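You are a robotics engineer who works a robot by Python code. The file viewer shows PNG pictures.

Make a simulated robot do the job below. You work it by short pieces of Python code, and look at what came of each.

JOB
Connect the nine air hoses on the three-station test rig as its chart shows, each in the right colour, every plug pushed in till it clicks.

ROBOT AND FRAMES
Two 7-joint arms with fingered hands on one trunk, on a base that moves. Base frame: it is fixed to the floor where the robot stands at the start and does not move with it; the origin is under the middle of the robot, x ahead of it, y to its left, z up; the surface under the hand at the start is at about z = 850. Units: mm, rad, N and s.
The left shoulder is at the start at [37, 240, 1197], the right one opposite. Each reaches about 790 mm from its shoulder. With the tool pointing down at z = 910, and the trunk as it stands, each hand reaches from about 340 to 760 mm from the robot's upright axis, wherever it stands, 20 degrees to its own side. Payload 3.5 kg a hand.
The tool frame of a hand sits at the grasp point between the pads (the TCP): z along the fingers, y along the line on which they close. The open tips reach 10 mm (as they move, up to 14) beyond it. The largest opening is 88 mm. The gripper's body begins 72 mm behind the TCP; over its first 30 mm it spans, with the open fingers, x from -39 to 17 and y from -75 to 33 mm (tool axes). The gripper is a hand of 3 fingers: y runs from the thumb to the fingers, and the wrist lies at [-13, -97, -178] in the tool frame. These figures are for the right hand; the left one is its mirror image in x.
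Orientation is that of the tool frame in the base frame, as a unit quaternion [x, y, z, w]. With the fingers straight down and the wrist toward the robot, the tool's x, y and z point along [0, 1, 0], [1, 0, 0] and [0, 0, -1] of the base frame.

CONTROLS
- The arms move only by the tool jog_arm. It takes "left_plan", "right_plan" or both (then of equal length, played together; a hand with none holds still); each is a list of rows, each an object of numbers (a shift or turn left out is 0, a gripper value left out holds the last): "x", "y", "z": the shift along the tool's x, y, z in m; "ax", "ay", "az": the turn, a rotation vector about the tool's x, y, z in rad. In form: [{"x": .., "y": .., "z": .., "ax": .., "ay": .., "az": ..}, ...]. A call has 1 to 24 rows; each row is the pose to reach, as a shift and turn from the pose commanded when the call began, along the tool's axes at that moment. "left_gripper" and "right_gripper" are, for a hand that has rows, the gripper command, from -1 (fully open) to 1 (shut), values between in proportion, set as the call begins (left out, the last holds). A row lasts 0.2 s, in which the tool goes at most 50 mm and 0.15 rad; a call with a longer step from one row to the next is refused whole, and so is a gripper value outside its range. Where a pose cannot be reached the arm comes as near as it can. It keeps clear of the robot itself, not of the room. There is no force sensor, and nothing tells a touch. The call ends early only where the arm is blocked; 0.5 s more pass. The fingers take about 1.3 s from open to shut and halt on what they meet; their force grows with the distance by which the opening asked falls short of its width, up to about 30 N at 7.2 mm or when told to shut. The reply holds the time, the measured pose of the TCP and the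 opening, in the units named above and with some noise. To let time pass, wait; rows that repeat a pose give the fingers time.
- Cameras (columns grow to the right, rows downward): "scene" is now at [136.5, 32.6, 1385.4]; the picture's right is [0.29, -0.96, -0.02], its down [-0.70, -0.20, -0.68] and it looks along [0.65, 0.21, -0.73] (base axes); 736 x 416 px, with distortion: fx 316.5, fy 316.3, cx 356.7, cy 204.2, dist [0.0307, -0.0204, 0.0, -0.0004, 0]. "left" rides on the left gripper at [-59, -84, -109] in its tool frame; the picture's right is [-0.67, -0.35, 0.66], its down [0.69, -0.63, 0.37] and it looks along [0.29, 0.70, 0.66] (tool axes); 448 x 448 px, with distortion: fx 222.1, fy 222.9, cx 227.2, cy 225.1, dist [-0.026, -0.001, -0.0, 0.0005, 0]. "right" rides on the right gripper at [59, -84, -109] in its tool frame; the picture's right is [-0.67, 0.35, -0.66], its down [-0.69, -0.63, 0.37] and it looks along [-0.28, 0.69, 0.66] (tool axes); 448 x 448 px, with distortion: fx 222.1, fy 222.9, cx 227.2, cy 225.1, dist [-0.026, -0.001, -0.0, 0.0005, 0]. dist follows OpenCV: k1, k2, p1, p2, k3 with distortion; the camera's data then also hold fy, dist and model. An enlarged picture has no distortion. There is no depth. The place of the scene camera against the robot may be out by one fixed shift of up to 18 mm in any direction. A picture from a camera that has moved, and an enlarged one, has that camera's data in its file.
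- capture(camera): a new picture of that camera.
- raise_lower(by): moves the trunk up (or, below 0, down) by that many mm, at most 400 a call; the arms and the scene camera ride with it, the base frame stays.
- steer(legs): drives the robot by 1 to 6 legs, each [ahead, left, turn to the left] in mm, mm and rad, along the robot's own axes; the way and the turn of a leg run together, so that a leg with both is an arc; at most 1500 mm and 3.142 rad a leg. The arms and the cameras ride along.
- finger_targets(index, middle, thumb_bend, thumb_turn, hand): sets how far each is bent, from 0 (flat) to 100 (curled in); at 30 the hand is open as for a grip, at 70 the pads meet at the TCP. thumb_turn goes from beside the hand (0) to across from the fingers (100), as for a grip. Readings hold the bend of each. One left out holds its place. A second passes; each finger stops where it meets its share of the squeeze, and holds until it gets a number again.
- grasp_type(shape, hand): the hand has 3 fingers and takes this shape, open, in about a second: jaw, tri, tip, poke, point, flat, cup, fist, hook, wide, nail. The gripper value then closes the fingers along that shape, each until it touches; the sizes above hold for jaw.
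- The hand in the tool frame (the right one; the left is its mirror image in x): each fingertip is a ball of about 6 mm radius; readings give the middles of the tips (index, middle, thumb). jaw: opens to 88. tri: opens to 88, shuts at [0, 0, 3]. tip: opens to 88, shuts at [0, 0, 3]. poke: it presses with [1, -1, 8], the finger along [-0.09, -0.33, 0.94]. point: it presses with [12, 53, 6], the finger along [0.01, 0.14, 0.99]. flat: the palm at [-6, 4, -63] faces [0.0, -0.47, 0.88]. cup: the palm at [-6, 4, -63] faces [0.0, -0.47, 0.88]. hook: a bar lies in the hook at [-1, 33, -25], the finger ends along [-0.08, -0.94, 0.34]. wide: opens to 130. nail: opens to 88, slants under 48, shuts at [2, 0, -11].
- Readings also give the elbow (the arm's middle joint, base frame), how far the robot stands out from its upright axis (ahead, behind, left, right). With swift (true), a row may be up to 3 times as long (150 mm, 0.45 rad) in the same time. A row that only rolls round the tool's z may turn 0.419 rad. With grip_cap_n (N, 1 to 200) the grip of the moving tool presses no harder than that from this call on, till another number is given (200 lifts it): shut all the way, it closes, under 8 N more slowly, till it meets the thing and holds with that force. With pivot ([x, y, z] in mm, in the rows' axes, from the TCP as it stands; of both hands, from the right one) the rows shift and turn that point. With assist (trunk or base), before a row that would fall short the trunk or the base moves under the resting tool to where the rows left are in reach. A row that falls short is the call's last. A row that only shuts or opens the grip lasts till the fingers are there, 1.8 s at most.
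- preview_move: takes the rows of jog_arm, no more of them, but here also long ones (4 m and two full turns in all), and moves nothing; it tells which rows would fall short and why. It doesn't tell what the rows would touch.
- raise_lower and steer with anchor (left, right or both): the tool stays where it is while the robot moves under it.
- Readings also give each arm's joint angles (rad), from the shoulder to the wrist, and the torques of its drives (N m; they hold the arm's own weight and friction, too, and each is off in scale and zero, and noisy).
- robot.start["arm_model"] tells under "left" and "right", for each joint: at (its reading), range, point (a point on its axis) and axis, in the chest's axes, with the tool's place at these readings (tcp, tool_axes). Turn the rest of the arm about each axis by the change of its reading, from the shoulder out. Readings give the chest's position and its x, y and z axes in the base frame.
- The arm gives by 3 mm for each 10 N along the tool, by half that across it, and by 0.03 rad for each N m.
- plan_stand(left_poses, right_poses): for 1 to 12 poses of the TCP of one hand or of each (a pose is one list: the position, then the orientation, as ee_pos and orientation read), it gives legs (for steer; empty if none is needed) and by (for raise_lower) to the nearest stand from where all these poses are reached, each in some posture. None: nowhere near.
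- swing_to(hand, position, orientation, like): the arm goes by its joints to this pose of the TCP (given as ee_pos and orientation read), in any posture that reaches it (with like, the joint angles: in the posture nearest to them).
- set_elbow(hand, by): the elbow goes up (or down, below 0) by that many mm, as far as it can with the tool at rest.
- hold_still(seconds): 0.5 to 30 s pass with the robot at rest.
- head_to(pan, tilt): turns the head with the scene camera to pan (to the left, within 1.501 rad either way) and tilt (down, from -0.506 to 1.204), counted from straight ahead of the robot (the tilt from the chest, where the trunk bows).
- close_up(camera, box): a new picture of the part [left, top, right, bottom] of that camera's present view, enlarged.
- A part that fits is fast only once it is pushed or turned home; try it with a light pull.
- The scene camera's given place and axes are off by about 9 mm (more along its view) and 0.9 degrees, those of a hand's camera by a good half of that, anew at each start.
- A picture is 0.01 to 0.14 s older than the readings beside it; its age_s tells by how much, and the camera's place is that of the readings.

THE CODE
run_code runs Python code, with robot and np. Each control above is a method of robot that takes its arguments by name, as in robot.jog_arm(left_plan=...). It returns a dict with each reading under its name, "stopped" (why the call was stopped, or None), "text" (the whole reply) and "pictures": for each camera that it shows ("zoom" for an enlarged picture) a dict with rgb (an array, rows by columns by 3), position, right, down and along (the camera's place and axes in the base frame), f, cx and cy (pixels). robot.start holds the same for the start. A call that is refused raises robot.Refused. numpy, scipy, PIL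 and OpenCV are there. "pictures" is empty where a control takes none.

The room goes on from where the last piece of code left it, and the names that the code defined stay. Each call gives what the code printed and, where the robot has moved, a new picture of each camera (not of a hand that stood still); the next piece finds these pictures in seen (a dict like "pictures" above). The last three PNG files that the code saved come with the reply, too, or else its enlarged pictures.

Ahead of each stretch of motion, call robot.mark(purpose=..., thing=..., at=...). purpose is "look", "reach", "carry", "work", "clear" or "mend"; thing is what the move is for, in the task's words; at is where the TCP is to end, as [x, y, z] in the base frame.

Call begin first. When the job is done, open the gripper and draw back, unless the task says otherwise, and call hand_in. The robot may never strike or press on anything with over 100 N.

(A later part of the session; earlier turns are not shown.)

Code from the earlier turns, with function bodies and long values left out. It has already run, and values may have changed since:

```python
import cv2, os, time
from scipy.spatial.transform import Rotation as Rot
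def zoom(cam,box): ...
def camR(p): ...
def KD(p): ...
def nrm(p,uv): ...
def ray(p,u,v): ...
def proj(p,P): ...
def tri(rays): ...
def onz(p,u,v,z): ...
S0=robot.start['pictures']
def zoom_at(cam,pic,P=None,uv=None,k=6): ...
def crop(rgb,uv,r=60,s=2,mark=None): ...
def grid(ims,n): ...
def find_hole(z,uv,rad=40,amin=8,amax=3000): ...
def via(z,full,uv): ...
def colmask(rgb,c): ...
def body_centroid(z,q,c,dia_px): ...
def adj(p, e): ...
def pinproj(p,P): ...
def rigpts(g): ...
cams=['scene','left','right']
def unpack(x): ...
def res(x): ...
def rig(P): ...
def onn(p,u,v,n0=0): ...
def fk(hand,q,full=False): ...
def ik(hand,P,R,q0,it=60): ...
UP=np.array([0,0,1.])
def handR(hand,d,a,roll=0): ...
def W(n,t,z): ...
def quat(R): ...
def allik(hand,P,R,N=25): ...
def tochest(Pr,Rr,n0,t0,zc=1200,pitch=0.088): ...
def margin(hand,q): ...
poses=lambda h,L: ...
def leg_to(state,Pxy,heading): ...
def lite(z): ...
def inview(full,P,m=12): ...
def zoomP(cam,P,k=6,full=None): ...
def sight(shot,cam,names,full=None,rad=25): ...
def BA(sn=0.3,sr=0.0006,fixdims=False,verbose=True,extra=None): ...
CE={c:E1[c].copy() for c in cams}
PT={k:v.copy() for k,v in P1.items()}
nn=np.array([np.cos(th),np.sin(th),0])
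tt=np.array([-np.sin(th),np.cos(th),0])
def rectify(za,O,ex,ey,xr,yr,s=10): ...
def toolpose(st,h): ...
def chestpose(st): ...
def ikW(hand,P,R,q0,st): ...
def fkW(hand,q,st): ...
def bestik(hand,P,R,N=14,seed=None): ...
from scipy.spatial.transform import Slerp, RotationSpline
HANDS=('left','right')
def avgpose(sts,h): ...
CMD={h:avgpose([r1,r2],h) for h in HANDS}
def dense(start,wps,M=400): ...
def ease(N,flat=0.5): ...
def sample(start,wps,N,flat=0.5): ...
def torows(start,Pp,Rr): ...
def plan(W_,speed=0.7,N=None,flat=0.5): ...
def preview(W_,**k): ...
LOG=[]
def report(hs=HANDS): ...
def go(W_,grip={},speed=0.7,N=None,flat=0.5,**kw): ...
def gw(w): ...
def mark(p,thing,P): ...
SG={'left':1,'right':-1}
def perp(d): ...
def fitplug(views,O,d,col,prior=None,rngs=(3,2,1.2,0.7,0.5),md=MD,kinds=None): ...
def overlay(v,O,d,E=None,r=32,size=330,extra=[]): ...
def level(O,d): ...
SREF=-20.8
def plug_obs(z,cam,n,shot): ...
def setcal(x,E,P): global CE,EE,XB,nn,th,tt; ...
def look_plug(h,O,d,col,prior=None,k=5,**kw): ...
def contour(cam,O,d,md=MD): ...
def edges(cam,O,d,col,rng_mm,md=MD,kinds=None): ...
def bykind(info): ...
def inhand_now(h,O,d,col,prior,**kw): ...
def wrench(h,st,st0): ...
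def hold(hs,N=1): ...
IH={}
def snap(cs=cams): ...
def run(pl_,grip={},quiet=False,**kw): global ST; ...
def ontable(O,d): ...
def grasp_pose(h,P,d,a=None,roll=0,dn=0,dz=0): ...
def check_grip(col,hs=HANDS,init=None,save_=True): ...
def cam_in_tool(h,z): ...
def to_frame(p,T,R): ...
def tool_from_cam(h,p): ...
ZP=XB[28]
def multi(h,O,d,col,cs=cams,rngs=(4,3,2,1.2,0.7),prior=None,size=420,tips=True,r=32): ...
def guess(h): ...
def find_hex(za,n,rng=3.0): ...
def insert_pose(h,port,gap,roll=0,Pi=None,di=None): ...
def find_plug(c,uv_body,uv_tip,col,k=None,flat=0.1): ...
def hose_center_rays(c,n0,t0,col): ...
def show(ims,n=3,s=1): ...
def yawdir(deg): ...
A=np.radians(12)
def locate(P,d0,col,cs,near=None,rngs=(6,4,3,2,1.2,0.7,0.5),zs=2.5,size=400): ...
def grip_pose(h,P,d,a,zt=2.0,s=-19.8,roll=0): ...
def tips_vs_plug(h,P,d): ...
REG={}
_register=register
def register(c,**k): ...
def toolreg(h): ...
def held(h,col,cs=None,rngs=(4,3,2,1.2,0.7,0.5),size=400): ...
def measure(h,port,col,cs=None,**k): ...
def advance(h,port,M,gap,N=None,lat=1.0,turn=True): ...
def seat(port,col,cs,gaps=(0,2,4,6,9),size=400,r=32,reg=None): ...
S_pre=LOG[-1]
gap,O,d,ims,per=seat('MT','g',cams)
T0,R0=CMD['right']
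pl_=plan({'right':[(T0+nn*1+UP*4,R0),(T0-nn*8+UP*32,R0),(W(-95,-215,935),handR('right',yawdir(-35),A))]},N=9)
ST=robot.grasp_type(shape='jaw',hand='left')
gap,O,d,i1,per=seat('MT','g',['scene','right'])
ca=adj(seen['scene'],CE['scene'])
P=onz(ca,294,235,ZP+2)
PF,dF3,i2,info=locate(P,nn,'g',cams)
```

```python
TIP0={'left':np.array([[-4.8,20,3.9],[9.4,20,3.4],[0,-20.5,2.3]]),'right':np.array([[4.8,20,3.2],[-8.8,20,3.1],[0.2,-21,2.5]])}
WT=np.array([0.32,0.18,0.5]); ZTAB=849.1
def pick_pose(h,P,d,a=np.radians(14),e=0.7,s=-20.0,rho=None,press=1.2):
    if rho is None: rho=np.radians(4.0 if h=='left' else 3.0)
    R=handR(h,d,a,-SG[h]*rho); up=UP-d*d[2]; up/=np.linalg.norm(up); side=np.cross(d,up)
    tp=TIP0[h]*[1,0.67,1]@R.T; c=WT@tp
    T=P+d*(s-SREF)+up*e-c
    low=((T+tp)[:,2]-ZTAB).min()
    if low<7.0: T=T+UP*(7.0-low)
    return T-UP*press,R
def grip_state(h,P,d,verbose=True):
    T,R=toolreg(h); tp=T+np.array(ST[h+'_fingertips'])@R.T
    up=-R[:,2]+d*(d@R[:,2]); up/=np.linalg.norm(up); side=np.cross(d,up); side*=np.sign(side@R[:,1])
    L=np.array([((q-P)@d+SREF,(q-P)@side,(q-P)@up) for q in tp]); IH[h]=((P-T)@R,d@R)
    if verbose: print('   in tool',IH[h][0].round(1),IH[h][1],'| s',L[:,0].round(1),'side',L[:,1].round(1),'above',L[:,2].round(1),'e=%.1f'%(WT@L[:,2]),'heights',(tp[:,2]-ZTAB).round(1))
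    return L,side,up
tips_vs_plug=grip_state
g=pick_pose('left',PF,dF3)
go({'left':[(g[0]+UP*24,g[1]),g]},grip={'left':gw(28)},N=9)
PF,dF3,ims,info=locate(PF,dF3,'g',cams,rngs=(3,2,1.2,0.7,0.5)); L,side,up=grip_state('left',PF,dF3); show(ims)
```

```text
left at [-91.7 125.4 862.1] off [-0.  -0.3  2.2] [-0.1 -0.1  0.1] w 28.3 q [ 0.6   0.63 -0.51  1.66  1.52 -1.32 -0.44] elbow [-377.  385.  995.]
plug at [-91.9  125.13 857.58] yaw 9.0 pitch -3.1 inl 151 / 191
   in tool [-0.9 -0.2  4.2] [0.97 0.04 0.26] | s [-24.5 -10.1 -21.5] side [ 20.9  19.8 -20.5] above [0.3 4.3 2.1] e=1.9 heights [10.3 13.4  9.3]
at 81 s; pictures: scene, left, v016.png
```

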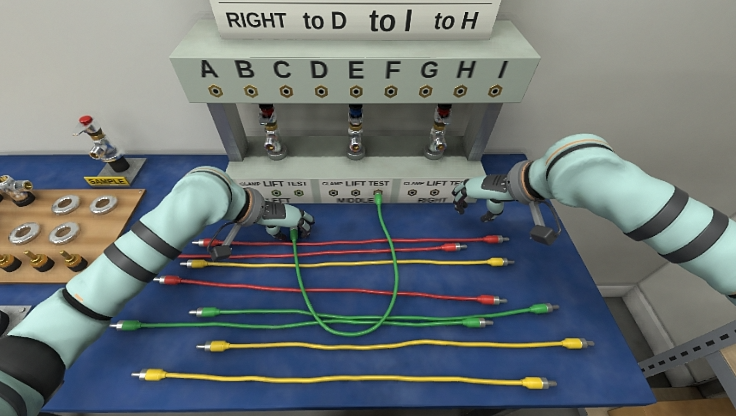

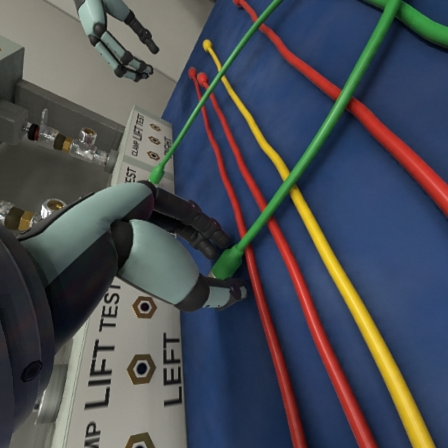

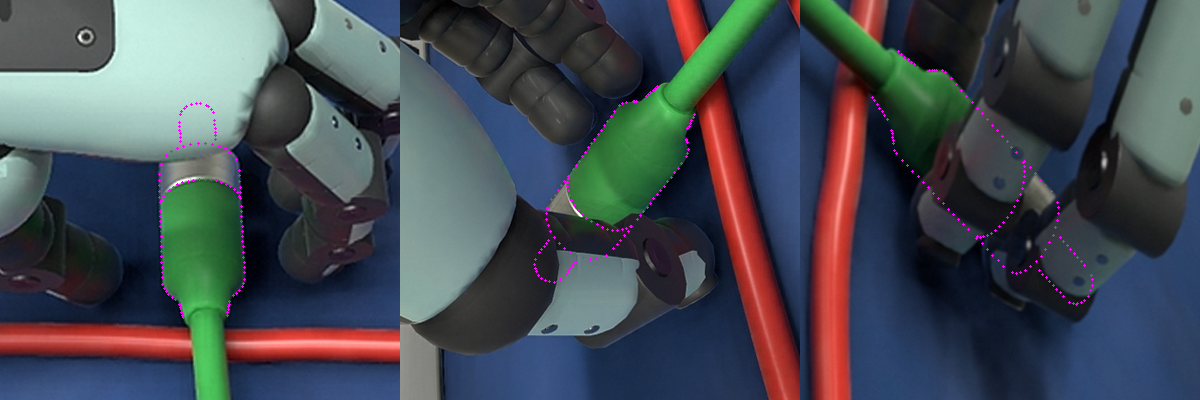

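```python
S0_=LOG[-1]
T0,R0=CMD['left']; Q=Rot.from_rotvec(dF3*np.radians(3)).as_matrix(); piv=T0+R0@[0,0,3]
go({'left':[(piv+Q@(T0-piv)-UP*2.5,Q@R0)]},N=2)
print(*wrench('left',ST,S0_))
PF,dF3,ims,info=locate(PF,dF3,'g',cams,rngs=(3,2,1.2,0.7,0.5)); L,side,up=grip_state('left',PF,dF3)
T,R=toolreg('left'); tp=T+np.array(ST['left_fingertips'])@R.T
show([zoomP('right',tp[2],k=6)['rgb']*1.5,zoomP('left',tp[2],k=6)['rgb']*1.5])
```

```text
left at [-91.6 124.5 860.3] off [ 0.  -1.1  2.9] [-0.3 -0.1 -0. ] w 28.4 q [ 0.63  0.63 -0.53  1.66  1.49 -1.35 -0.4 ] elbow [-367.  385. 1000.]
[-2.47 -1.64  2.78] [ 0.01 -0.2   0.21]
plug at [-91.93 125.35 857.7 ] yaw 7.8 pitch -3.4 inl 149 / 183
   in tool [-0.4 -1.3  3.1] [0.96 0.07 0.26] | s [-24.1  -9.8 -22.1] side [ 22.1  20.7 -19.3] above [-0.7  3.3  0.8] e=0.8 heights [ 8.3 11.4  9.3]
at 82 s; pictures: scene, v017.png
```

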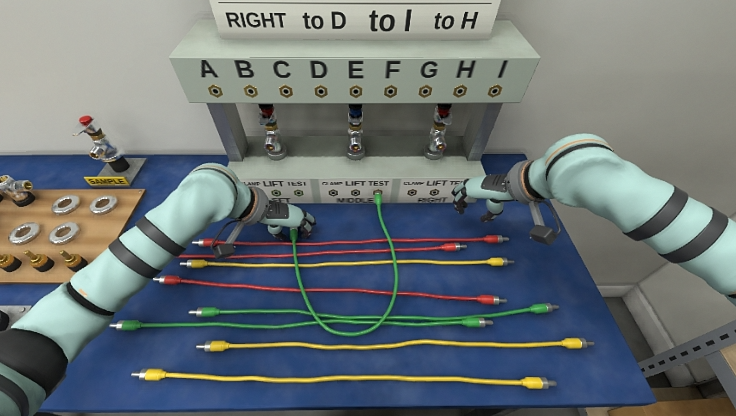

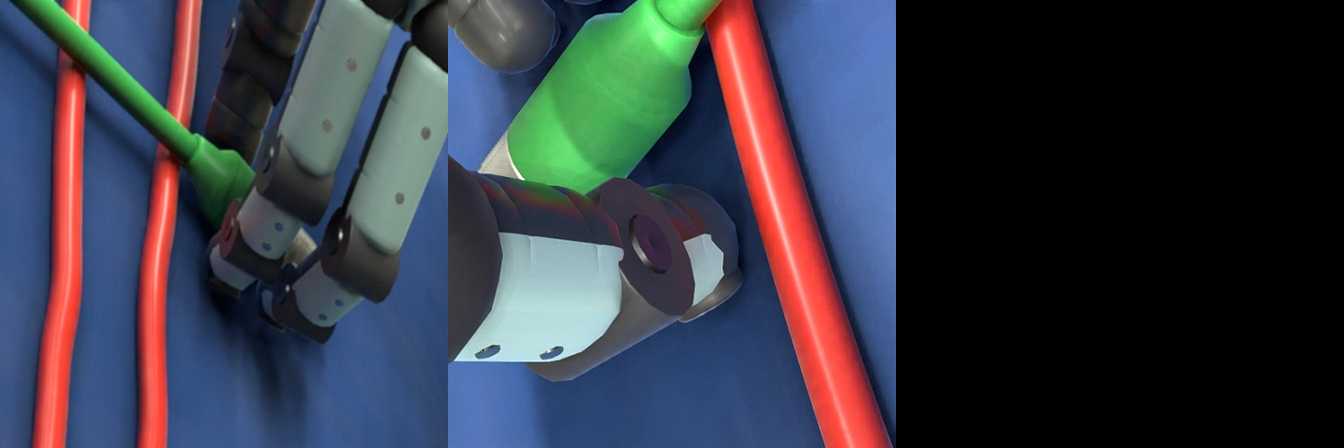

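```python
run(hold(['left']),grip={'left':1},grip_cap_n=18)
O,d,i1=held('left','g',cams)
mark('carry','first green hose, to F',PT['F']-nn*21)
go({'left':[(CMD['left'][0]+UP*45,CMD['left'][1])]},N=4)
O,d,i2=held('left','g',cams); show(i1+i2,3)
```

```text
left at [-91.5 123.  861.1] off [ 0.1 -2.6  3.7] [-0.6 -0.1  0.1] w 15.9 q [ 0.63  0.63 -0.53  1.66  1.49 -1.35 -0.4 ] elbow [-372.  381.  996.]
left holds at [-91.89 124.43 857.42] yaw 5.0 pitch -3.2 inl [63, 41, 27] w 15.9
   in tool [-0.9 -2.2  3.6] [0.96 0.11 0.26] | s [-22.4 -10.1 -21.8] side [ 19.8  13.5 -13. ] above [-0.6  2.3  1.1] e=0.8 heights [ 7.9 10.   9.4]
left at [-92.3 123.8 900.6] off [-0.6 -1.8 -1.8] [ 0.1 -0.1  0.3] w 7.8 q [ 0.68  0.67 -0.52  1.74  1.55 -1.44 -0.28] elbow [-357.  389. 1012.]
left holds at [-91.87 127.15 896.53] yaw 13.5 pitch -2.9 inl [29, 29, 6] w 7.8
   in tool [-0.1 -2.9  4.3] [ 0.97 -0.03  0.25] | s [-23.3 -13.3 -21.5] side [10.6 12.2 -9.7] above [0.7 3.  2.3] e=1.9 heights [48.6 50.4 49.5]
at 84 s; pictures: scene, left, v018.png
```

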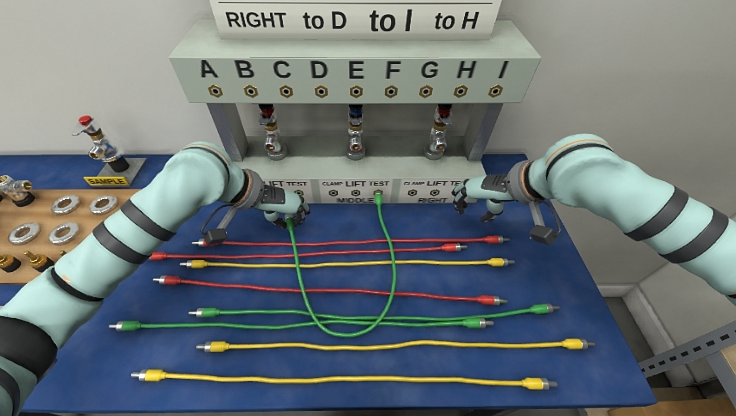

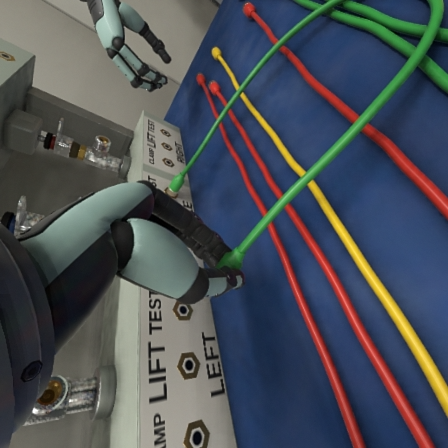

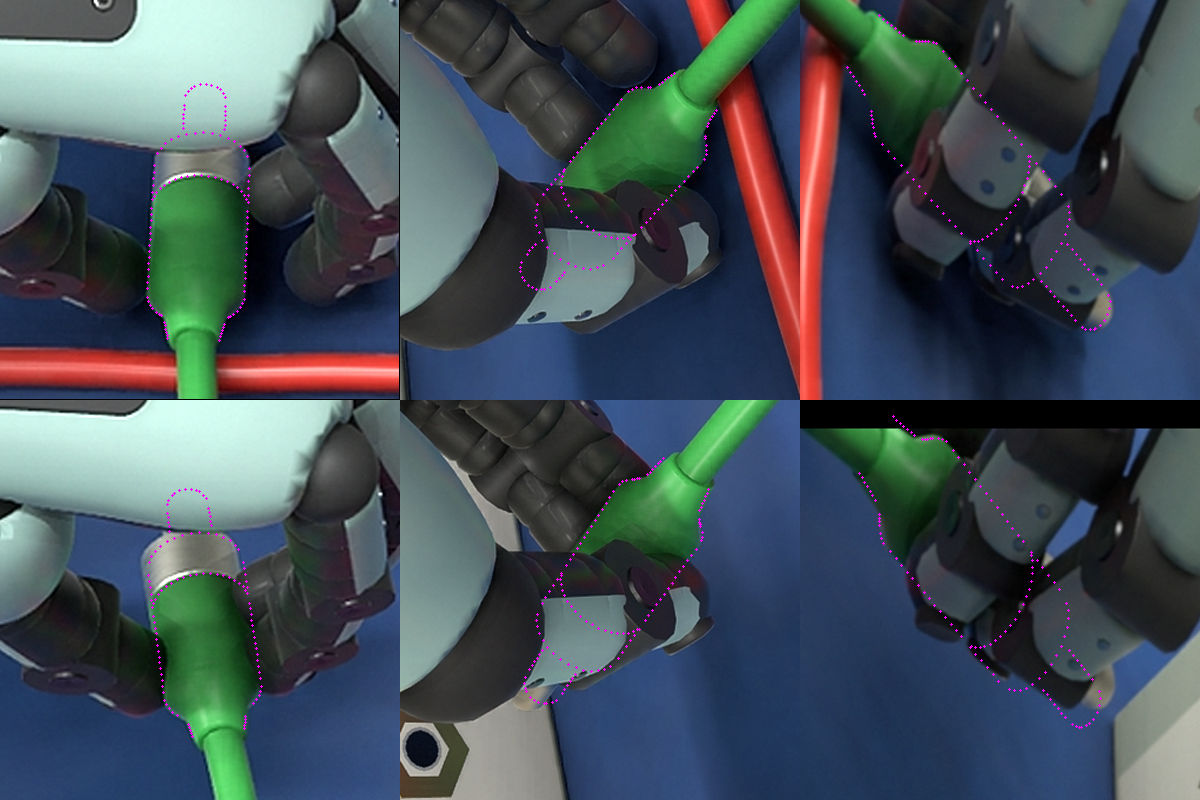

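```python
def score(info): return float(np.sum(np.exp(-(info['r']/0.2)**2)))
def perview(info):
    k=0; per=[]
    for E_,_ in info['E']: per.append(int((abs(info['r'][k:k+len(E_)])<0.2).sum())); k+=len(E_)
    return per
def multifit(vs,O0,d0,col,n=14,sp=2.0,sa=0.12,good=None):
    prior=lambda O,d:np.r_[(O+d*SREF-O0-d0*SREF)/6,(d-d0)/0.25]
    rg=np.random.default_rng(1); best=None; a_,b_=perp(d0)
    for i in range(n):
        if i==0: P,d=O0+d0*SREF,d0
        else:
            bo,bd=(O0,d0) if i%2 else best[:2]; k=1 if i%2 else 0.5
            P=bo+bd*SREF+rg.normal(size=3)*sp*k; d=bd+(a_*rg.normal()+b_*rg.normal())*sa*k; d/=np.linalg.norm(d)
        O,d,info=fitplug(vs,P-d*SREF,d,col,rngs=(3,2,1.2,0.7,0.5),prior=prior)
        if best is None or score(info)>score(best[2]): best=(O,d,info)
    return best
def held(h,col,cs=None,size=400,n=10):
    cs=cs or [h,'scene']; O0,d0=guess(h)
    cs=[c for c in cs if inview(adj(seen[c],CE[c]),O0-d0*12,20)]
    reg={c:register(c,near=O0,nmax=5,verbose=False) for c in cs}
    T,R=toolreg(h); O0=T+R@(IH[h][0]-IH[h][1]*SREF); d0=R@IH[h][1]
    vs=[adj(zoomP(c,O0-d0*10,k=4 if c==h else (6 if c=='scene' or np.linalg.norm(O0-seen[c]['position'])>260 else 4)),reg[c]) for c in cs]
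    O,d,info=multifit(vs,O0,d0,col,n=n)
    print(h,'holds at',rig(O+d*SREF),'yaw %.1f pitch %.1f'%(np.degrees(np.arctan2(d@tt,d@nn)),np.degrees(np.arcsin(d[2]))),'inl',dict(zip(cs,perview(info))),'w',ST[h+'_width'])
    grip_state(h,O+d*SREF,d)
    return O,d,[overlay(v,O,d,size=size)*1.35 for v in vs]
t0=time.time(); O,d,i2=held('left','g',cams,n=20); show(i2,3); print(time.time()-t0)
```

```text
left holds at [-92.   127.44 897.07] yaw 14.9 pitch 1.6 inl {'scene': 45, 'left': 54} w 7.8
   in tool [-0.1 -3.2  3.8] [ 0.98 -0.05  0.17] | s [-23.4 -13.3 -21. ] side [10.9 12.6 -9.4] above [0.3 1.8 1.8] e=1.3 heights [48.6 50.4 49.5]
35.42345690727234
at 84 s; pictures: v019.png
```

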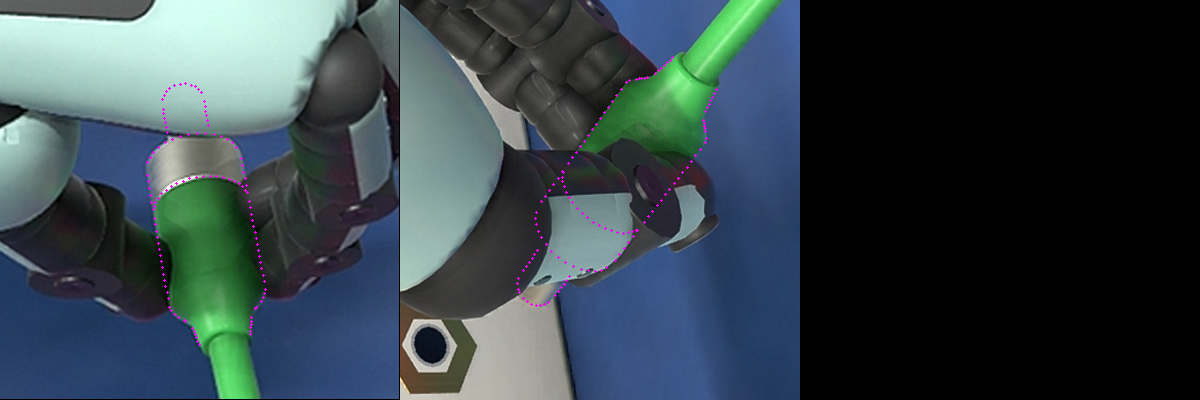

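```python
pre_=insert_pose('left','F',24)
Wp={'left':[(W(-100,80,1030),Slerp([0,1],Rot.from_matrix([CMD['left'][1],pre_[1]]))(0.6).as_matrix()),(pre_[0]-nn*25+tt*25-UP*6,pre_[1]),pre_]}
r_=robot.preview_move(left_plan=torows(CMD['left'],*plan(Wp,speed=0.55)['left'])); print(r_['text'][:60])
if r_['text'].startswith('every'):
    go(Wp,speed=0.55)
    M=measure('left','F','g',cs=cams); show(M['ims'])
```

```text
every row is in reach
left fingertips at the last pose, as n
left at [ -44.   -60.8 1124.9] off [ 1.2 -2.7  0.3] [ 0.1 -0.1  0. ] w 3.5 q [ 1.48  0.36 -0.65  1.18  1.96 -1.73 -0.15] elbow [-232.  233. 1184.]
left holds at [ -42.22  -67.46 1114.88] yaw 31.6 pitch 12.9 inl {'scene': 5, 'left': 22} w 3.5
   in tool [0.8 6.7 9.7] [ 0.83 -0.56 -0.08] | s [-24.2 -14.3  -7.3] side [ -4.6   6.1 -13.8] above [5.  4.8 7.3] e=6.1 heights [269.5 272.5 274.5]
   F tip [-12.75   5.68   1.93] collar [-24.95  -1.84  -1.35] | tcp off [ 0.89 -2.46 -0.29]
at 93 s; pictures: scene, left, v020.png
```

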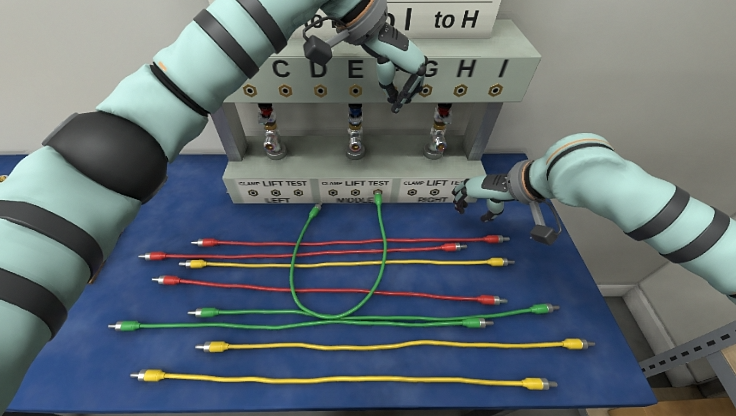

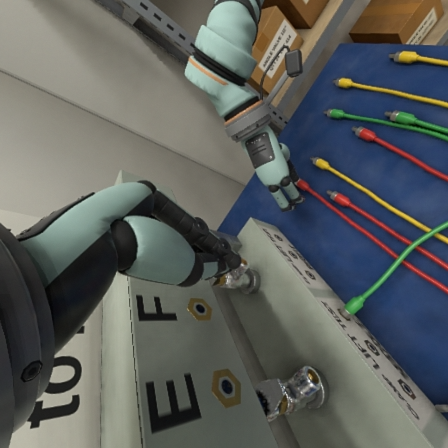

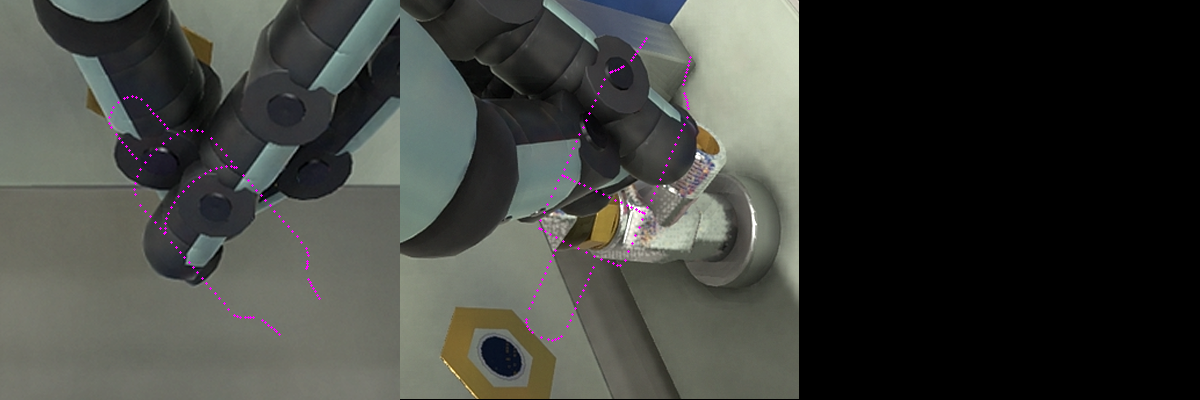

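```python
print(LOG[-1]['left_fingertips'],LOG[-1]['left_bend'],LOG[-1]['clock'],LOG[-2]['clock'])
ca=adj(seen['scene'],CE['scene']); P=onz(ca,314,212,ZP+1); d0=onz(ca,320,205,ZP+1)-P; d0/=np.linalg.norm(d0)
PF,dF3,ims,info=locate(P,d0,'g',['scene','left'])
gap,O,d,i1,per=seat('MT','g',['scene','right'])
show(ims+i1,4)
# rig parts that limit the hand
la=adj(seen['left'],REG['left'][0]); sa=adj(seen['scene'],REG['scene'][0])
z1=zoom('scene',[330,95,390,165]); z2=zoom('left',[255,350,335,430]); z3=zoom('scene',[440,0,560,170])
show([z1['rgb'],z2['rgb'],z3['rgb']],2)
```

```text
[[-4.9, 5.0, 5.0], [9.3, 8.4, 4.4], [3.9, -11.9, 1.4]] [70.0, 67.0, 65.0, 100.0] 87.9 84.2
plug at [-32.69  89.57 856.37] yaw -24.4 pitch -0.8 inl 122 / 139
SEAT MT gap 0.38 side [-0.02 -0.24] yaw,pitch [0.6 1.3] inl [70, 60]
at 105 s; pictures: v021.png, v022.png
```

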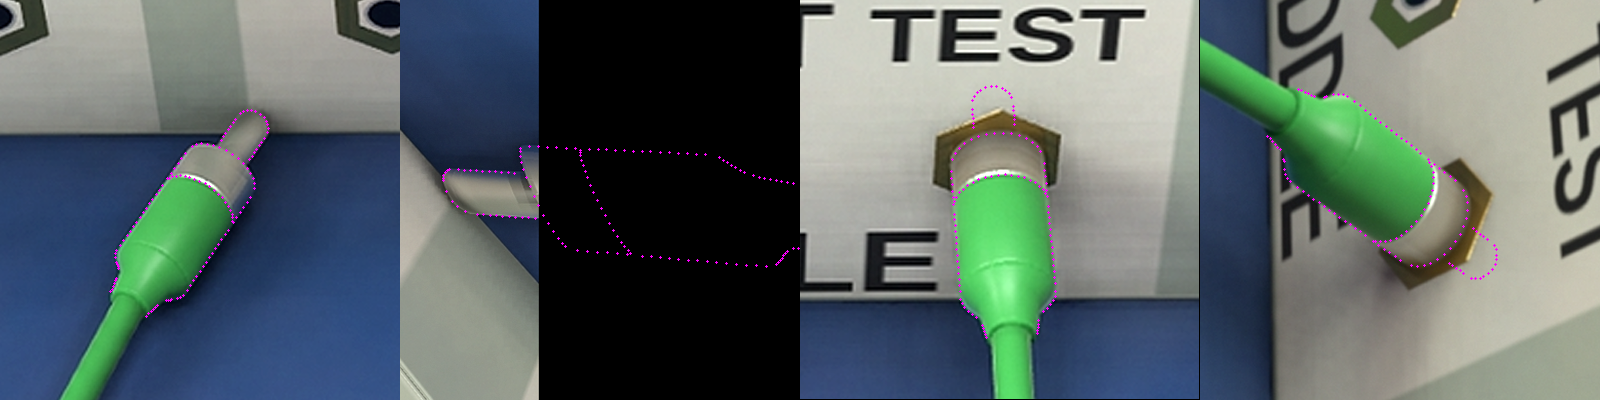

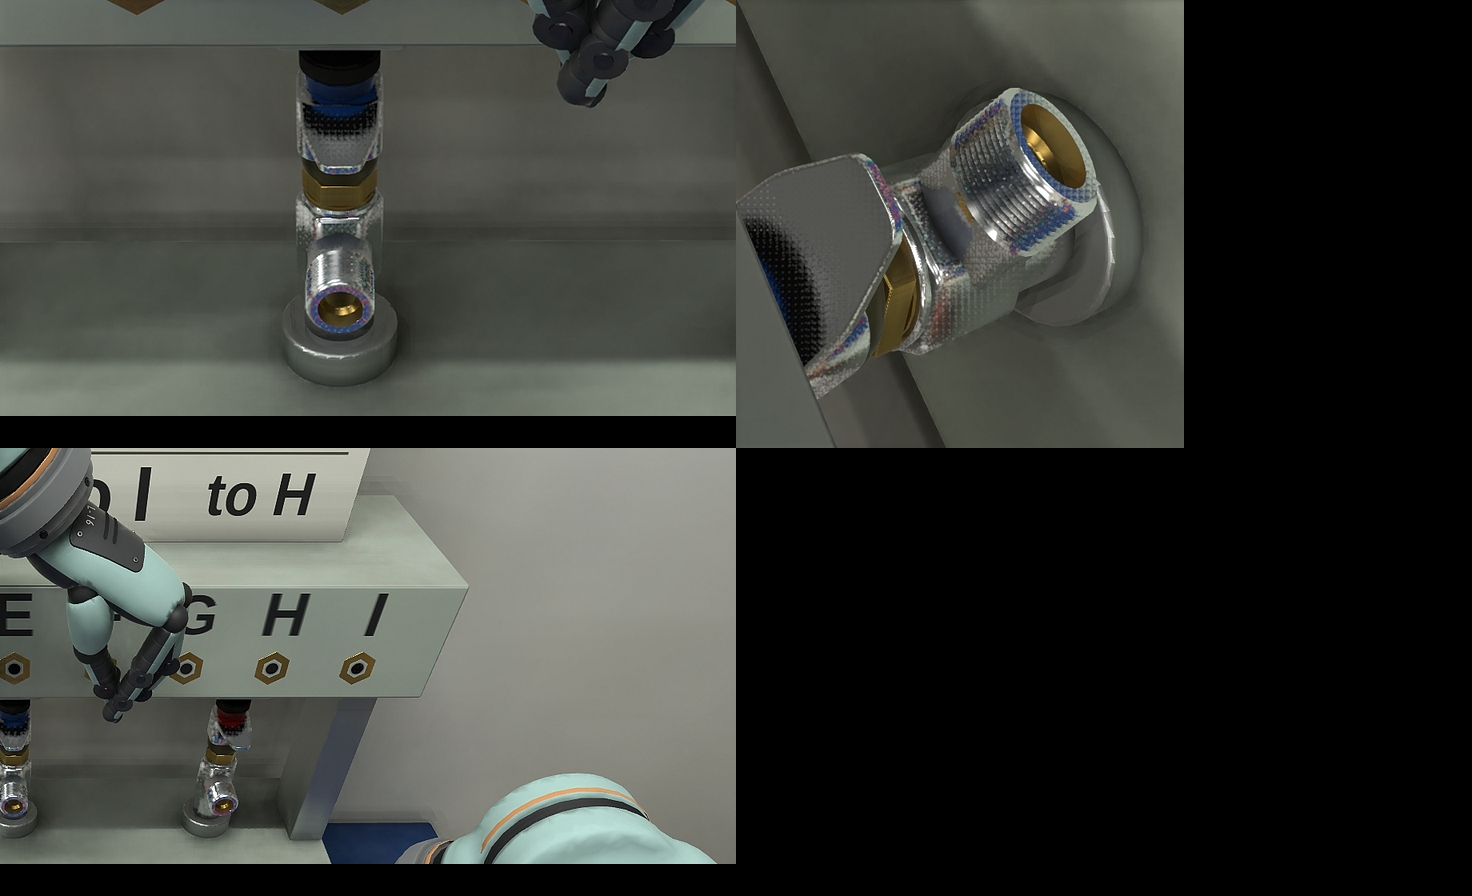

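```python
za1=adj(z1,REG['scene'][0]); za2=adj(z2,REG['left'][0]); za3=adj(z3,REG['scene'][0])
P,e=tri([ray(za1,341,309),ray(za2,1052-736,146)]); print('valve outlet',rig(P),e)
P,e=tri([ray(za1,341,172),ray(za2,880-736,195)]); print('valve lever end',rig(P),e)
print('pillar foot',rig(onz(za3,291,838-448,925)),rig(onz(za3,322,838-448,925)))
print('chart foot',rig(onz(za3,343,541-448,1172)),'beam back',rig(onz(za3,393,495-448,1172)),'beam front',rig(onz(za3,468,587-448,1172)))
lA=adj(S0['left'],CE['left']); print('chart top left',tri([ray(lA,100,168),ray(adj(S0['left'],CE['left']),100,168)])[0] if False else '', rig(onn(lA,100,168,60)))
snap(); PF,dF3,ims,info=locate(PF,dF3,'g',['scene','left']); show(ims); print(ST['clock'])
```

```text
valve outlet [ 36.48  -0.13 978.91] [0.29283778049776593, 0.2928377804977858]
valve lever end [  34.1    -0.22 1035.08] [0.056717105157860465, 0.05671710515771546]
pillar foot [  58.41 -244.92  925.  ] [  58.27 -272.32  925.  ]
chart foot [  67.14 -213.42 1172.  ] beam back [ 144.57 -271.06 1172.  ] beam front [   2.68 -269.91 1172.  ]
chart top left  [  60.    205.16 1408.8 ]
plug at [-32.71  89.51 856.32] yaw -24.4 pitch -0.8 inl 121 / 142
87.9
at 111 s; pictures: v023.png
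```

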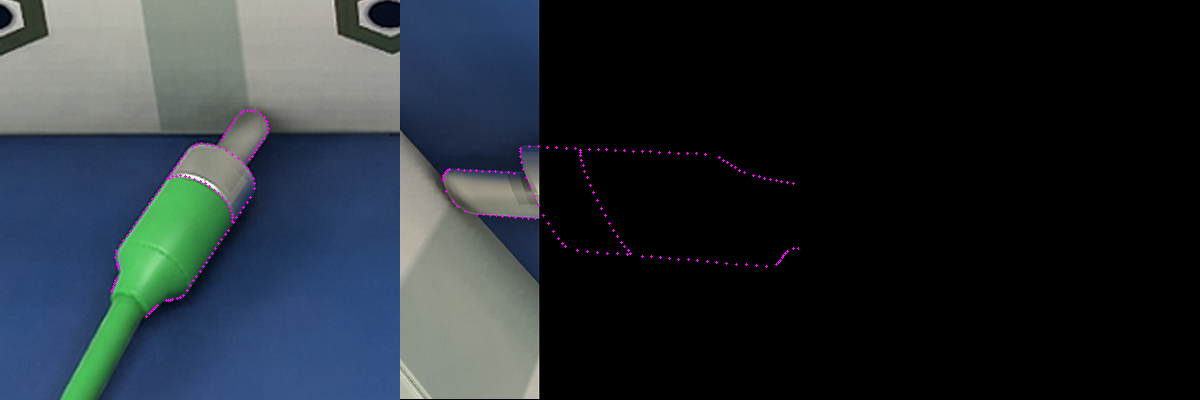

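```python
def pick_pose(h,P,d,a=np.radians(7),e=0.3,s=-20.0,rho=0.0,press=1.1,dyaw=0):
    d2=Rot.from_rotvec(UP*np.radians(dyaw)).apply(d)
    R=handR(h,d2,a,-SG[h]*rho); up=UP-d*d[2]; up/=np.linalg.norm(up)
    tp=TIP0[h]*[1,0.67,1]@R.T; c=WT@tp
    T=P+d*(s-SREF)+up*e-c
    hs=(T+TIP0[h]@R.T)[:,2]-ZTAB; lack=(np.array([7.2,7.2,8.6])-hs).max()
    if lack>0: T=T+UP*lack
    return T-UP*press,R
g=pick_pose('left',PF,dF3,dyaw=7,s=-21)
mark('mend','fallen left plug of the first green hose',g[0])
go({'left':[(W(-70,20,1060),Slerp([0,1],Rot.from_matrix([CMD['left'][1],g[1]]))(0.3).as_matrix()),(g[0]+UP*40-nn*8,g[1]),g]},grip={'left':gw(28)},speed=0.75)
PF,dF3,ims,info=locate(PF,dF3,'g',cams,rngs=(3,2,1.2,0.7,0.5)); L,side,up=grip_state('left',PF,dF3); show(ims)
```

```text
STOPPED stopped in row 9 (left hand): the arm was blocked; the commanded pose is now the measured one
clock: 113.7
left_ee_pos: [542.9, 296.9, 973.4]
left_orientation: [0.993, 0.1, 0.063, -0.004]
left_width: 26.4
left_shape: jaw
left_bend: [58.0, 57.0, 59.0, 100.0]
left_fingertips: [[-5.3, 19.7, 3.4], [10.0, 19.7, 3.2], [0.5, -19.6, 2.9]]
left_joint angles: [1.059, 0.538, -0.574, 1.333, 2.049, -1.799, -0.548]
left_joint torques: [15.79, 4.26, 4.51, 1.33, 0.3, 0.22, 0.06]
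left_elbow: [235.7, 431.0, 1083.0]
right_ee_pos: [634.4, 22.8, 935.4]
right_orientation: [0.082, 0.991, -0.008, 0.102]
right_w
left at [-59.8  71.8 973.4] off [0. 0. 0.] [0. 0. 0.] w 26.4 q [ 1.06  0.54 -0.57  1.33  2.05 -1.8  -0.55] elbow [-278.  326. 1083.]
plug at [-33.34  89.31 857.17] yaw -23.5 pitch -2.2 inl 270 / 316
   in tool [  7.3 -24.5 118.7] [0.97 0.16 0.16] | s [-44.7 -29.9 -45.4] side [45.7 43.2  5.9] above [112.9 115.5 113.3] e=113.6 heights [121.  123.1 122.1]
at 114 s; pictures: scene, left, v024.png
```

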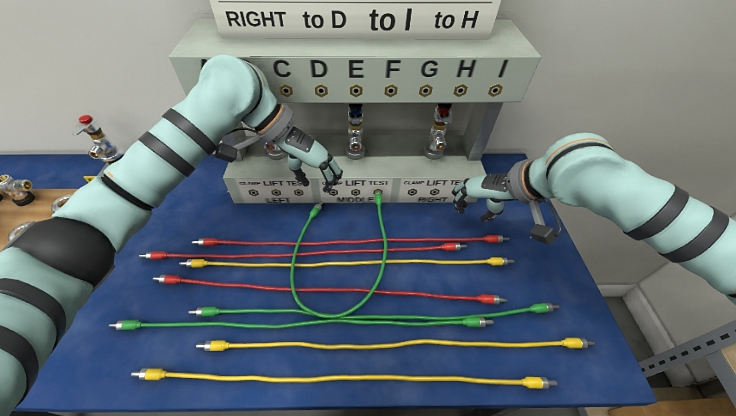

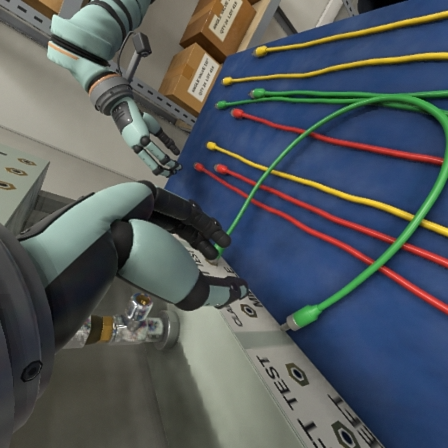

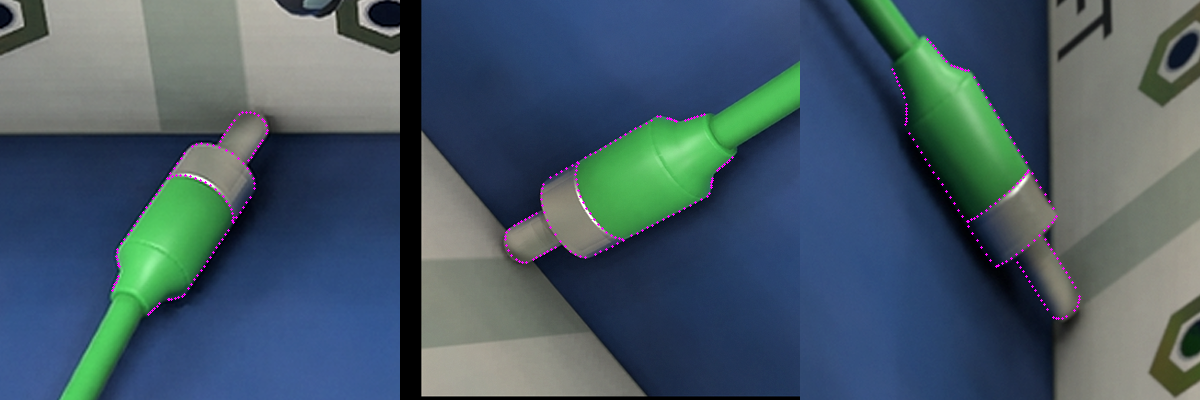

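```python
print(ST['text'][-700:])
for c in cams: _register(c,near=PT['E'],nmax=6,verbose=True)
T,R=toolreg('left'); Wc=T+R@[13,-97,-178]; print('wrist',rig(Wc),'force',*wrench('left',ST,LOG[-2]))
_,_,pts=fkW('left',np.array(ST['left_joint angles']),ST); print(rig(pts))
ims=[]
for c,k in (('scene',2.6),('right',2.6)):
    z=zoomP(c,Wc-UP*40-tt*30,k=k); za=adj(z,REG[c][0]); im=z['rgb'].copy()
    for P,r_ in ((Wc,40),(Wc,50),(T+R@[13,-64,-134],36),(T+R@[8,-35,-100],28),(T+R@[-59,-84,-109],20),(Wc+(pts[3]-Wc)*0.35,42)):
        u=pinproj(za,P); rr=r_*za['f']/((P-za['position'])@za['along']); cv2.circle(im,(int(u[0]),int(u[1])),int(rr),(255,0,255),1); cv2.circle(im,(int(u[0]),int(u[1])),2,(255,0,255),-1)
    ims.append(im)
show(ims,2,1.2)
```

```text
100.0]
right_fingertips: [[4.5, 20.0, 4.1], [-10.1, 20.2, 3.3], [0.0, -21.1, 1.4]]
right_joint angles: [0.7, 1.042, -0.628, 1.925, 1.447, -1.22, 0.152]
right_joint torques: [11.06, 6.85, 5.58, 1.23, -0.01, 0.3, 0.06]
right_elbow: [483.6, -333.4, 1084.4]
left joints allow a turn about the tool's z of: [3.491, -2.967]
trunk travel left (down, up): [-274.0, 180.0]
robot x, y, heading: [92.6, 2.6, 0.442]
stands out: [601.0, 249.0, 404.0, 546.0]
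chest position: [92.7, -0.6, 1198.0]
chest axes: [[0.8991, 0.4285, -0.0891], [-0.4302, 0.9027, 0.0006], [0.0807, 0.0378, 0.996]]
head pan, tilt: [-0.002, 0.759]
stopped in row 9 (left hand): the arm was blocked; the commanded pose is now the measured one
   reg scene [('E', 54, (-0.2, -0.2)), ('D', 54, (-0.2, -0.2)), ('F', 54, (-0.2, -0.1)), ('C', 53, (-0.1, -0.3)), ('G', 54, (-0.3, -0.2)), ('H', 54, (-0.4, -0.2))] e [-0.   -0.14  0.18] [ 0.01 -0.02 -0.  ] res 0.05
   reg left [('H', 51, (3.7, -0.2)), ('I', 49, (4.2, -0.2)), ('MT', 31, (2.4, 2.3)), ('MC', 49, (1.3, 2.2)), ('LT', 52, (0.6, 2.1))] e [ 0.66 -0.76 -0.09] [0.03 0.03 0.01] res 0.03
   reg right [('ML', 45, (0.5, -1.5)), ('MT', 38, (0.6, -1.7)), ('MC', 46, (0.9, -1.6)), ('RC', 53, (0.3, -1.4)), ('LT', 48, (1.3, -1.8)), ('LL', 49, (1.5, -1.8))] e [ 0.82 -0.22 -0.35] [-0.02  0.07  0.04] res 0.11
wrist [ -45.72  168.38 1151.96] force [-0.21 -0.99  0.34] [ 0.12 -0.28  0.18]
[[-555.47  170.92 1195.99]
 [-536.98  235.21 1204.24]
 [-463.66  268.   1162.9 ]
 [-276.33  324.08 1079.03]
 [-190.08  284.12 1092.05]
 [ -47.13  167.41 1153.24]
 [ -49.9   133.93 1109.77]]
at 114 s; pictures: v025.png
```

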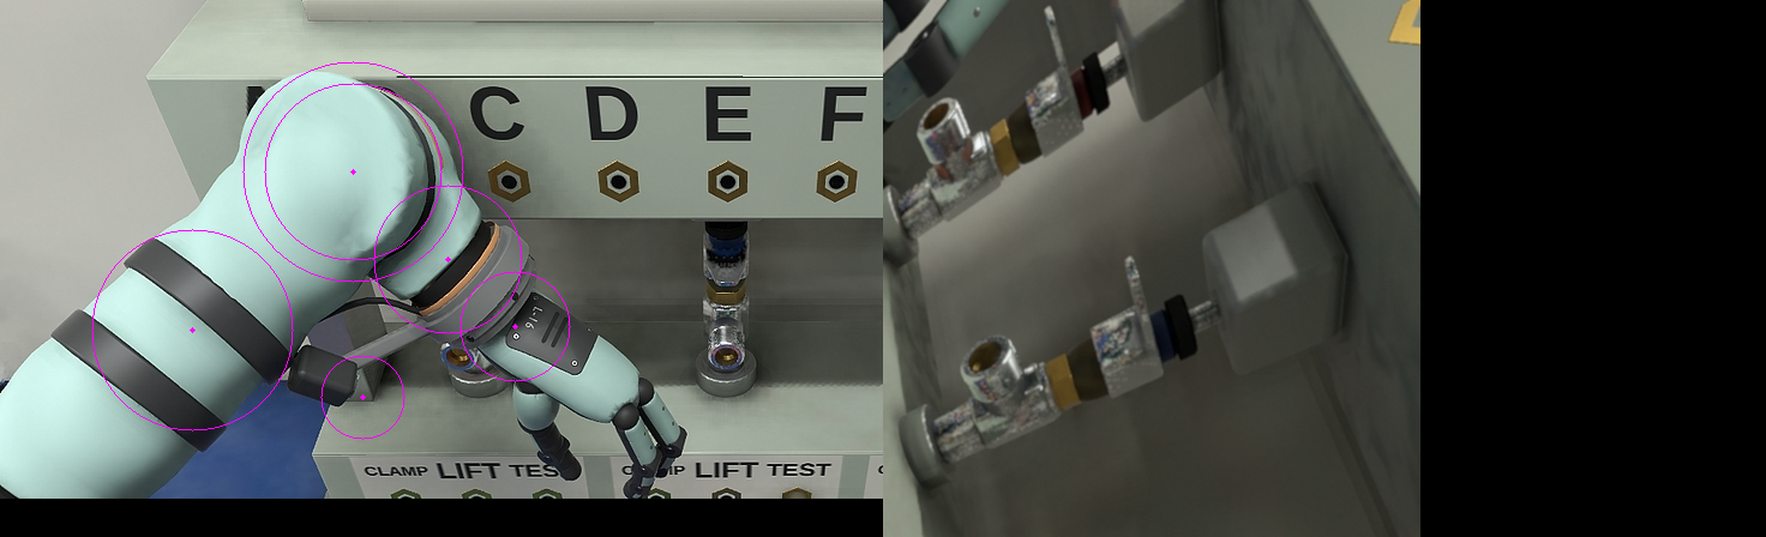

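```python
SPH=[('wrist',(13,-97,-178),53),('ring',(13,-64,-134),39),('ring',(13,-50,-118),37),('palm',(10,-25,-95),28),('palm',(8,0,-80),26),('knuckle',(12,22,-70),12),('knuckle',(-10,22,-70),12),
     ('thumbbase',(0,-35,-58),18),('pip',(10,40,-33),8),('pip',(-9,34,-30),8),('thumbip',(0,-28,-14),8),('tip',(9,16,3),6),('tip',(0,-16,3),6),('camera',(-64,-97,-121),21)]
BOX={'base':([0.5,-272,849],[145,272,926]),'beam':([0.5,-271,1100],[145,271,1173]),'chart':([65,-216,1172],[80,216,1420]),'table':([-392,-432,800],[165,1500,849]),
     'pillarL':([58,244,925],[90,273,1101]),'pillarR':([58,-273,925],[90,-244,1101]),'wall':([170,-2000,0],[300,2000,2500]),'board':([-195,478,849],[45,900,900]),'sample':([60,480,849],[165,600,990])}
for k,t_ in enumerate((170,0,-170)): BOX['valve%d'%k]=([33,t_-21,925],[90,t_+21,1101])
DONE={'MT':'g'}
def boxes(skip=()):
    Bx=dict(BOX)
    for p in DONE:
        if p in skip: continue
        c=rig(PT[p]); Bx['plug'+p]=([-42,c[1]-7.5,c[2]-7.5],[0,c[1]+7.5,c[2]+7.5])
    return Bx
def spheres(h,T,R,q=None):
    m=np.array([SG[h],1,1]); out=[(n,T+R@(np.array(c)*m),r_) for n,c,r_ in SPH]
    if q is not None:
        pts=fkW(h,q,ST)[2]; w=out[0][1]
        out+=[('forearm',w+(pts[3]-w)*u,46) for u in (0.2,0.4,0.6,0.8)]+[('elbow',pts[3],58)]
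    return out
def clearance(pl_,skip=(),lim=12,verbose=True):
    Bx=boxes(skip); worst={}; S={}
    for h in HANDS:
        q=np.array(ST[h+'_joint angles']); S[h]=[]
        Ps,Rs=pl_[h] if h in pl_ else ([CMD[h][0]],[CMD[h][1]])
        for i,(T,R) in enumerate(zip(Ps,Rs)):
            q,ok=ikW(h,T,R,q,ST); sp=spheres(h,T,R,q); S[h].append(sp)
            if h not in pl_: continue
            for n,c,r_ in sp:
                p=rig(c)
                for b,(lo,hi) in Bx.items():
                    if b=='table' and n=='tip': continue
                    dd=np.linalg.norm(np.maximum(0,np.maximum(np.array(lo)-p,p-np.array(hi))))-r_
                    if dd<worst.get((h,n,b),(1e9,))[0]: worst[h,n,b]=(dd,i+1)
    for i in range(max(len(S['left']),len(S['right']))):
        for n,c,r_ in S['left'][min(i,len(S['left'])-1)]:
            for n2,c2,r2_ in S['right'][min(i,len(S['right'])-1)]:
                dd=np.linalg.norm(c-c2)-r_-r2_-15
                if dd<worst.get(('both',n,n2),(1e9,))[0]: worst['both',n,n2]=(dd,i+1)
    bad=sorted([(round(float(v[0]),1),k,v[1]) for k,v in worst.items() if v[0]<lim])
    if verbose and bad: print('   clearance:',bad[:6])
    return min(v[0] for v in worst.values())
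def go(W_,grip={},speed=0.7,N=None,flat=0.5,skip=(),minclear=1.0,lead=0,check=False,**kw):
    pl_=plan(W_,speed,N,flat)
    if lead: pl_={h:(np.r_[[CMD[h][0]]*lead,p[0]],np.r_[[CMD[h][1]]*lead,p[1]]) for h,p in pl_.items()}
    c=clearance(pl_,skip)
    if c<minclear: raise RuntimeError('too close: %.1f'%c)
    if check or len(next(iter(pl_.values()))[0])>6:
        tx=robot.preview_move(**{h+'_plan':torows(CMD[h],*pl_[h]) for h in pl_})['text']
        if not tx.startswith('every'): raise RuntimeError(tx[:400])
    return run(pl_,grip,**kw)
g=pick_pose('left',PF,dF3,dyaw=8,s=-21,a=np.radians(8)); dh=dF3*[1,1,0]
Wp={'left':[(g[0]-dh*52+UP*55,g[1]),(g[0]-dh*40+UP*16,g[1]),(g[0]-dh*14+UP*4,g[1]),g]}
pl_=plan(Wp,speed=0.45); print(len(pl_['left'][0]),clearance(pl_))
```

```text
clearance: [(-7.1, ('left', 'wrist', 'valve0'), 9), (-4.7, ('left', 'wrist', 'beam'), 1), (11.3, ('left', 'palm', 'base'), 9), (11.5, ('left', 'ring', 'valve0'), 9)]
9 -7.062060132278603
at 114 s; pictures: none, as the robot has not moved
```

```python
g=pick_pose('left',PF,dF3,dyaw=13,s=-21,a=np.radians(9.5)); dh=yawdir(-20)
Wp={'left':[(CMD['left'][0]-nn*22-UP*12,CMD['left'][1]),(g[0]-dh*50+UP*45,g[1]),(g[0]-dh*38+UP*14,g[1]),(g[0]-dh*14+UP*4,g[1]),g]}
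pl_=plan(Wp,speed=0.45); c=clearance({'left':(pl_['left'][0][1:],pl_['left'][1][1:])}); print(c)
assert c>0
run(pl_)
PF,dF3,ims,info=locate(PF,dF3,'g',cams,rngs=(3,2,1.2,0.7,0.5)); L,side,up=grip_state('left',PF,dF3); show(ims)
```

```text
clearance: [(5.9, ('left', 'wrist', 'valve0'), 9)]
5.943728013621012
left at [-34.3  87.5 862. ] off [-0.2 -1.8  2.3] [-0.1 -0.1 -0.3] w 26.6 q [ 0.96  0.42 -0.55  1.04  1.85 -1.62 -0.88] elbow [-291.  301. 1040.]
plug at [-33.24  89.37 857.08] yaw -23.4 pitch -2.6 inl 149 / 208
   in tool [-0.9 -1.8  3. ] [0.96 0.22 0.17] | s [-20.2  -5.7 -23.4] side [ 22.5  18.6 -17.7] above [-0.1  2.4 -0.3] e=0.3 heights [7.4 9.3 8.2]
at 116 s; pictures: scene, left, v026.png
```

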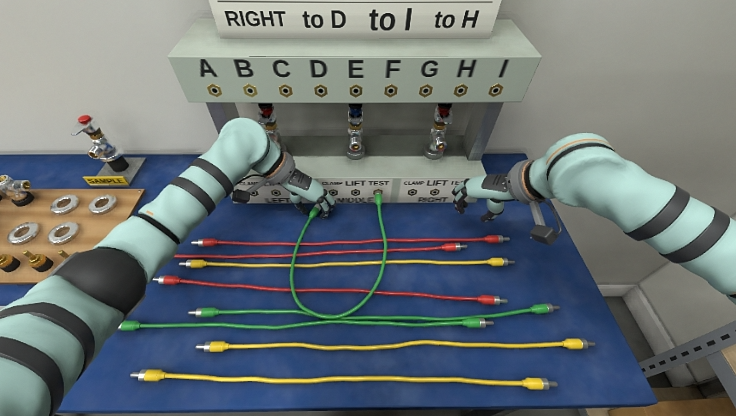

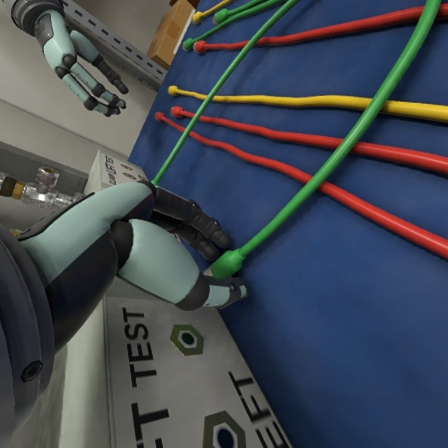

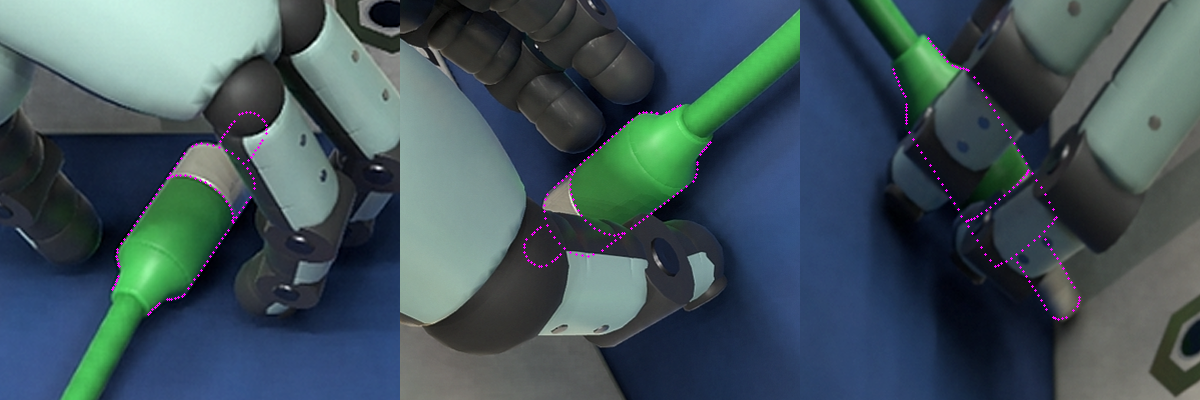

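```python
go({'left':[(CMD['left'][0]+UP*1.3+tt*1.0-nn*0.7,CMD['left'][1])]},N=2,grip={'left':gw(9)},grip_cap_n=8)
run(hold(['left'],3),quiet=True)
IH['left']=(IH['left'][0]*[1,0,1],np.array([0.985,0.02,0.17]))
O,d,i1=held('left','g',cams,n=6); print(ST['left_fingertips'])
show(i1)
```

```text
clearance: [(6.3, ('left', 'wrist', 'valve0'), 1)]
left at [-32.4  90.  860.8] off [ 2.4 -0.3 -0.2] [ 0.  -0.2 -0.3] w 15.7 q [ 0.95  0.42 -0.55  1.05  1.84 -1.62 -0.88] elbow [-290.  302. 1040.]
left holds at [-34.02  90.05 858.03] yaw -19.9 pitch -3.2 inl {'scene': 51, 'left': 49, 'right': 24} w 15.7
   in tool [-0.8 -0.8  2.8] [0.97 0.16 0.18] | s [-23.6  -8.9 -20.8] side [ 12.8  12.6 -11.2] above [1.  2.5 0.3] e=0.9 heights [ 9.8 10.6  9.4]
[[-5.4, 11.4, 1.3], [9.2, 13.6, 2.5], [1.0, -11.9, 2.5]]
at 118 s; pictures: scene, left, v027.png
```

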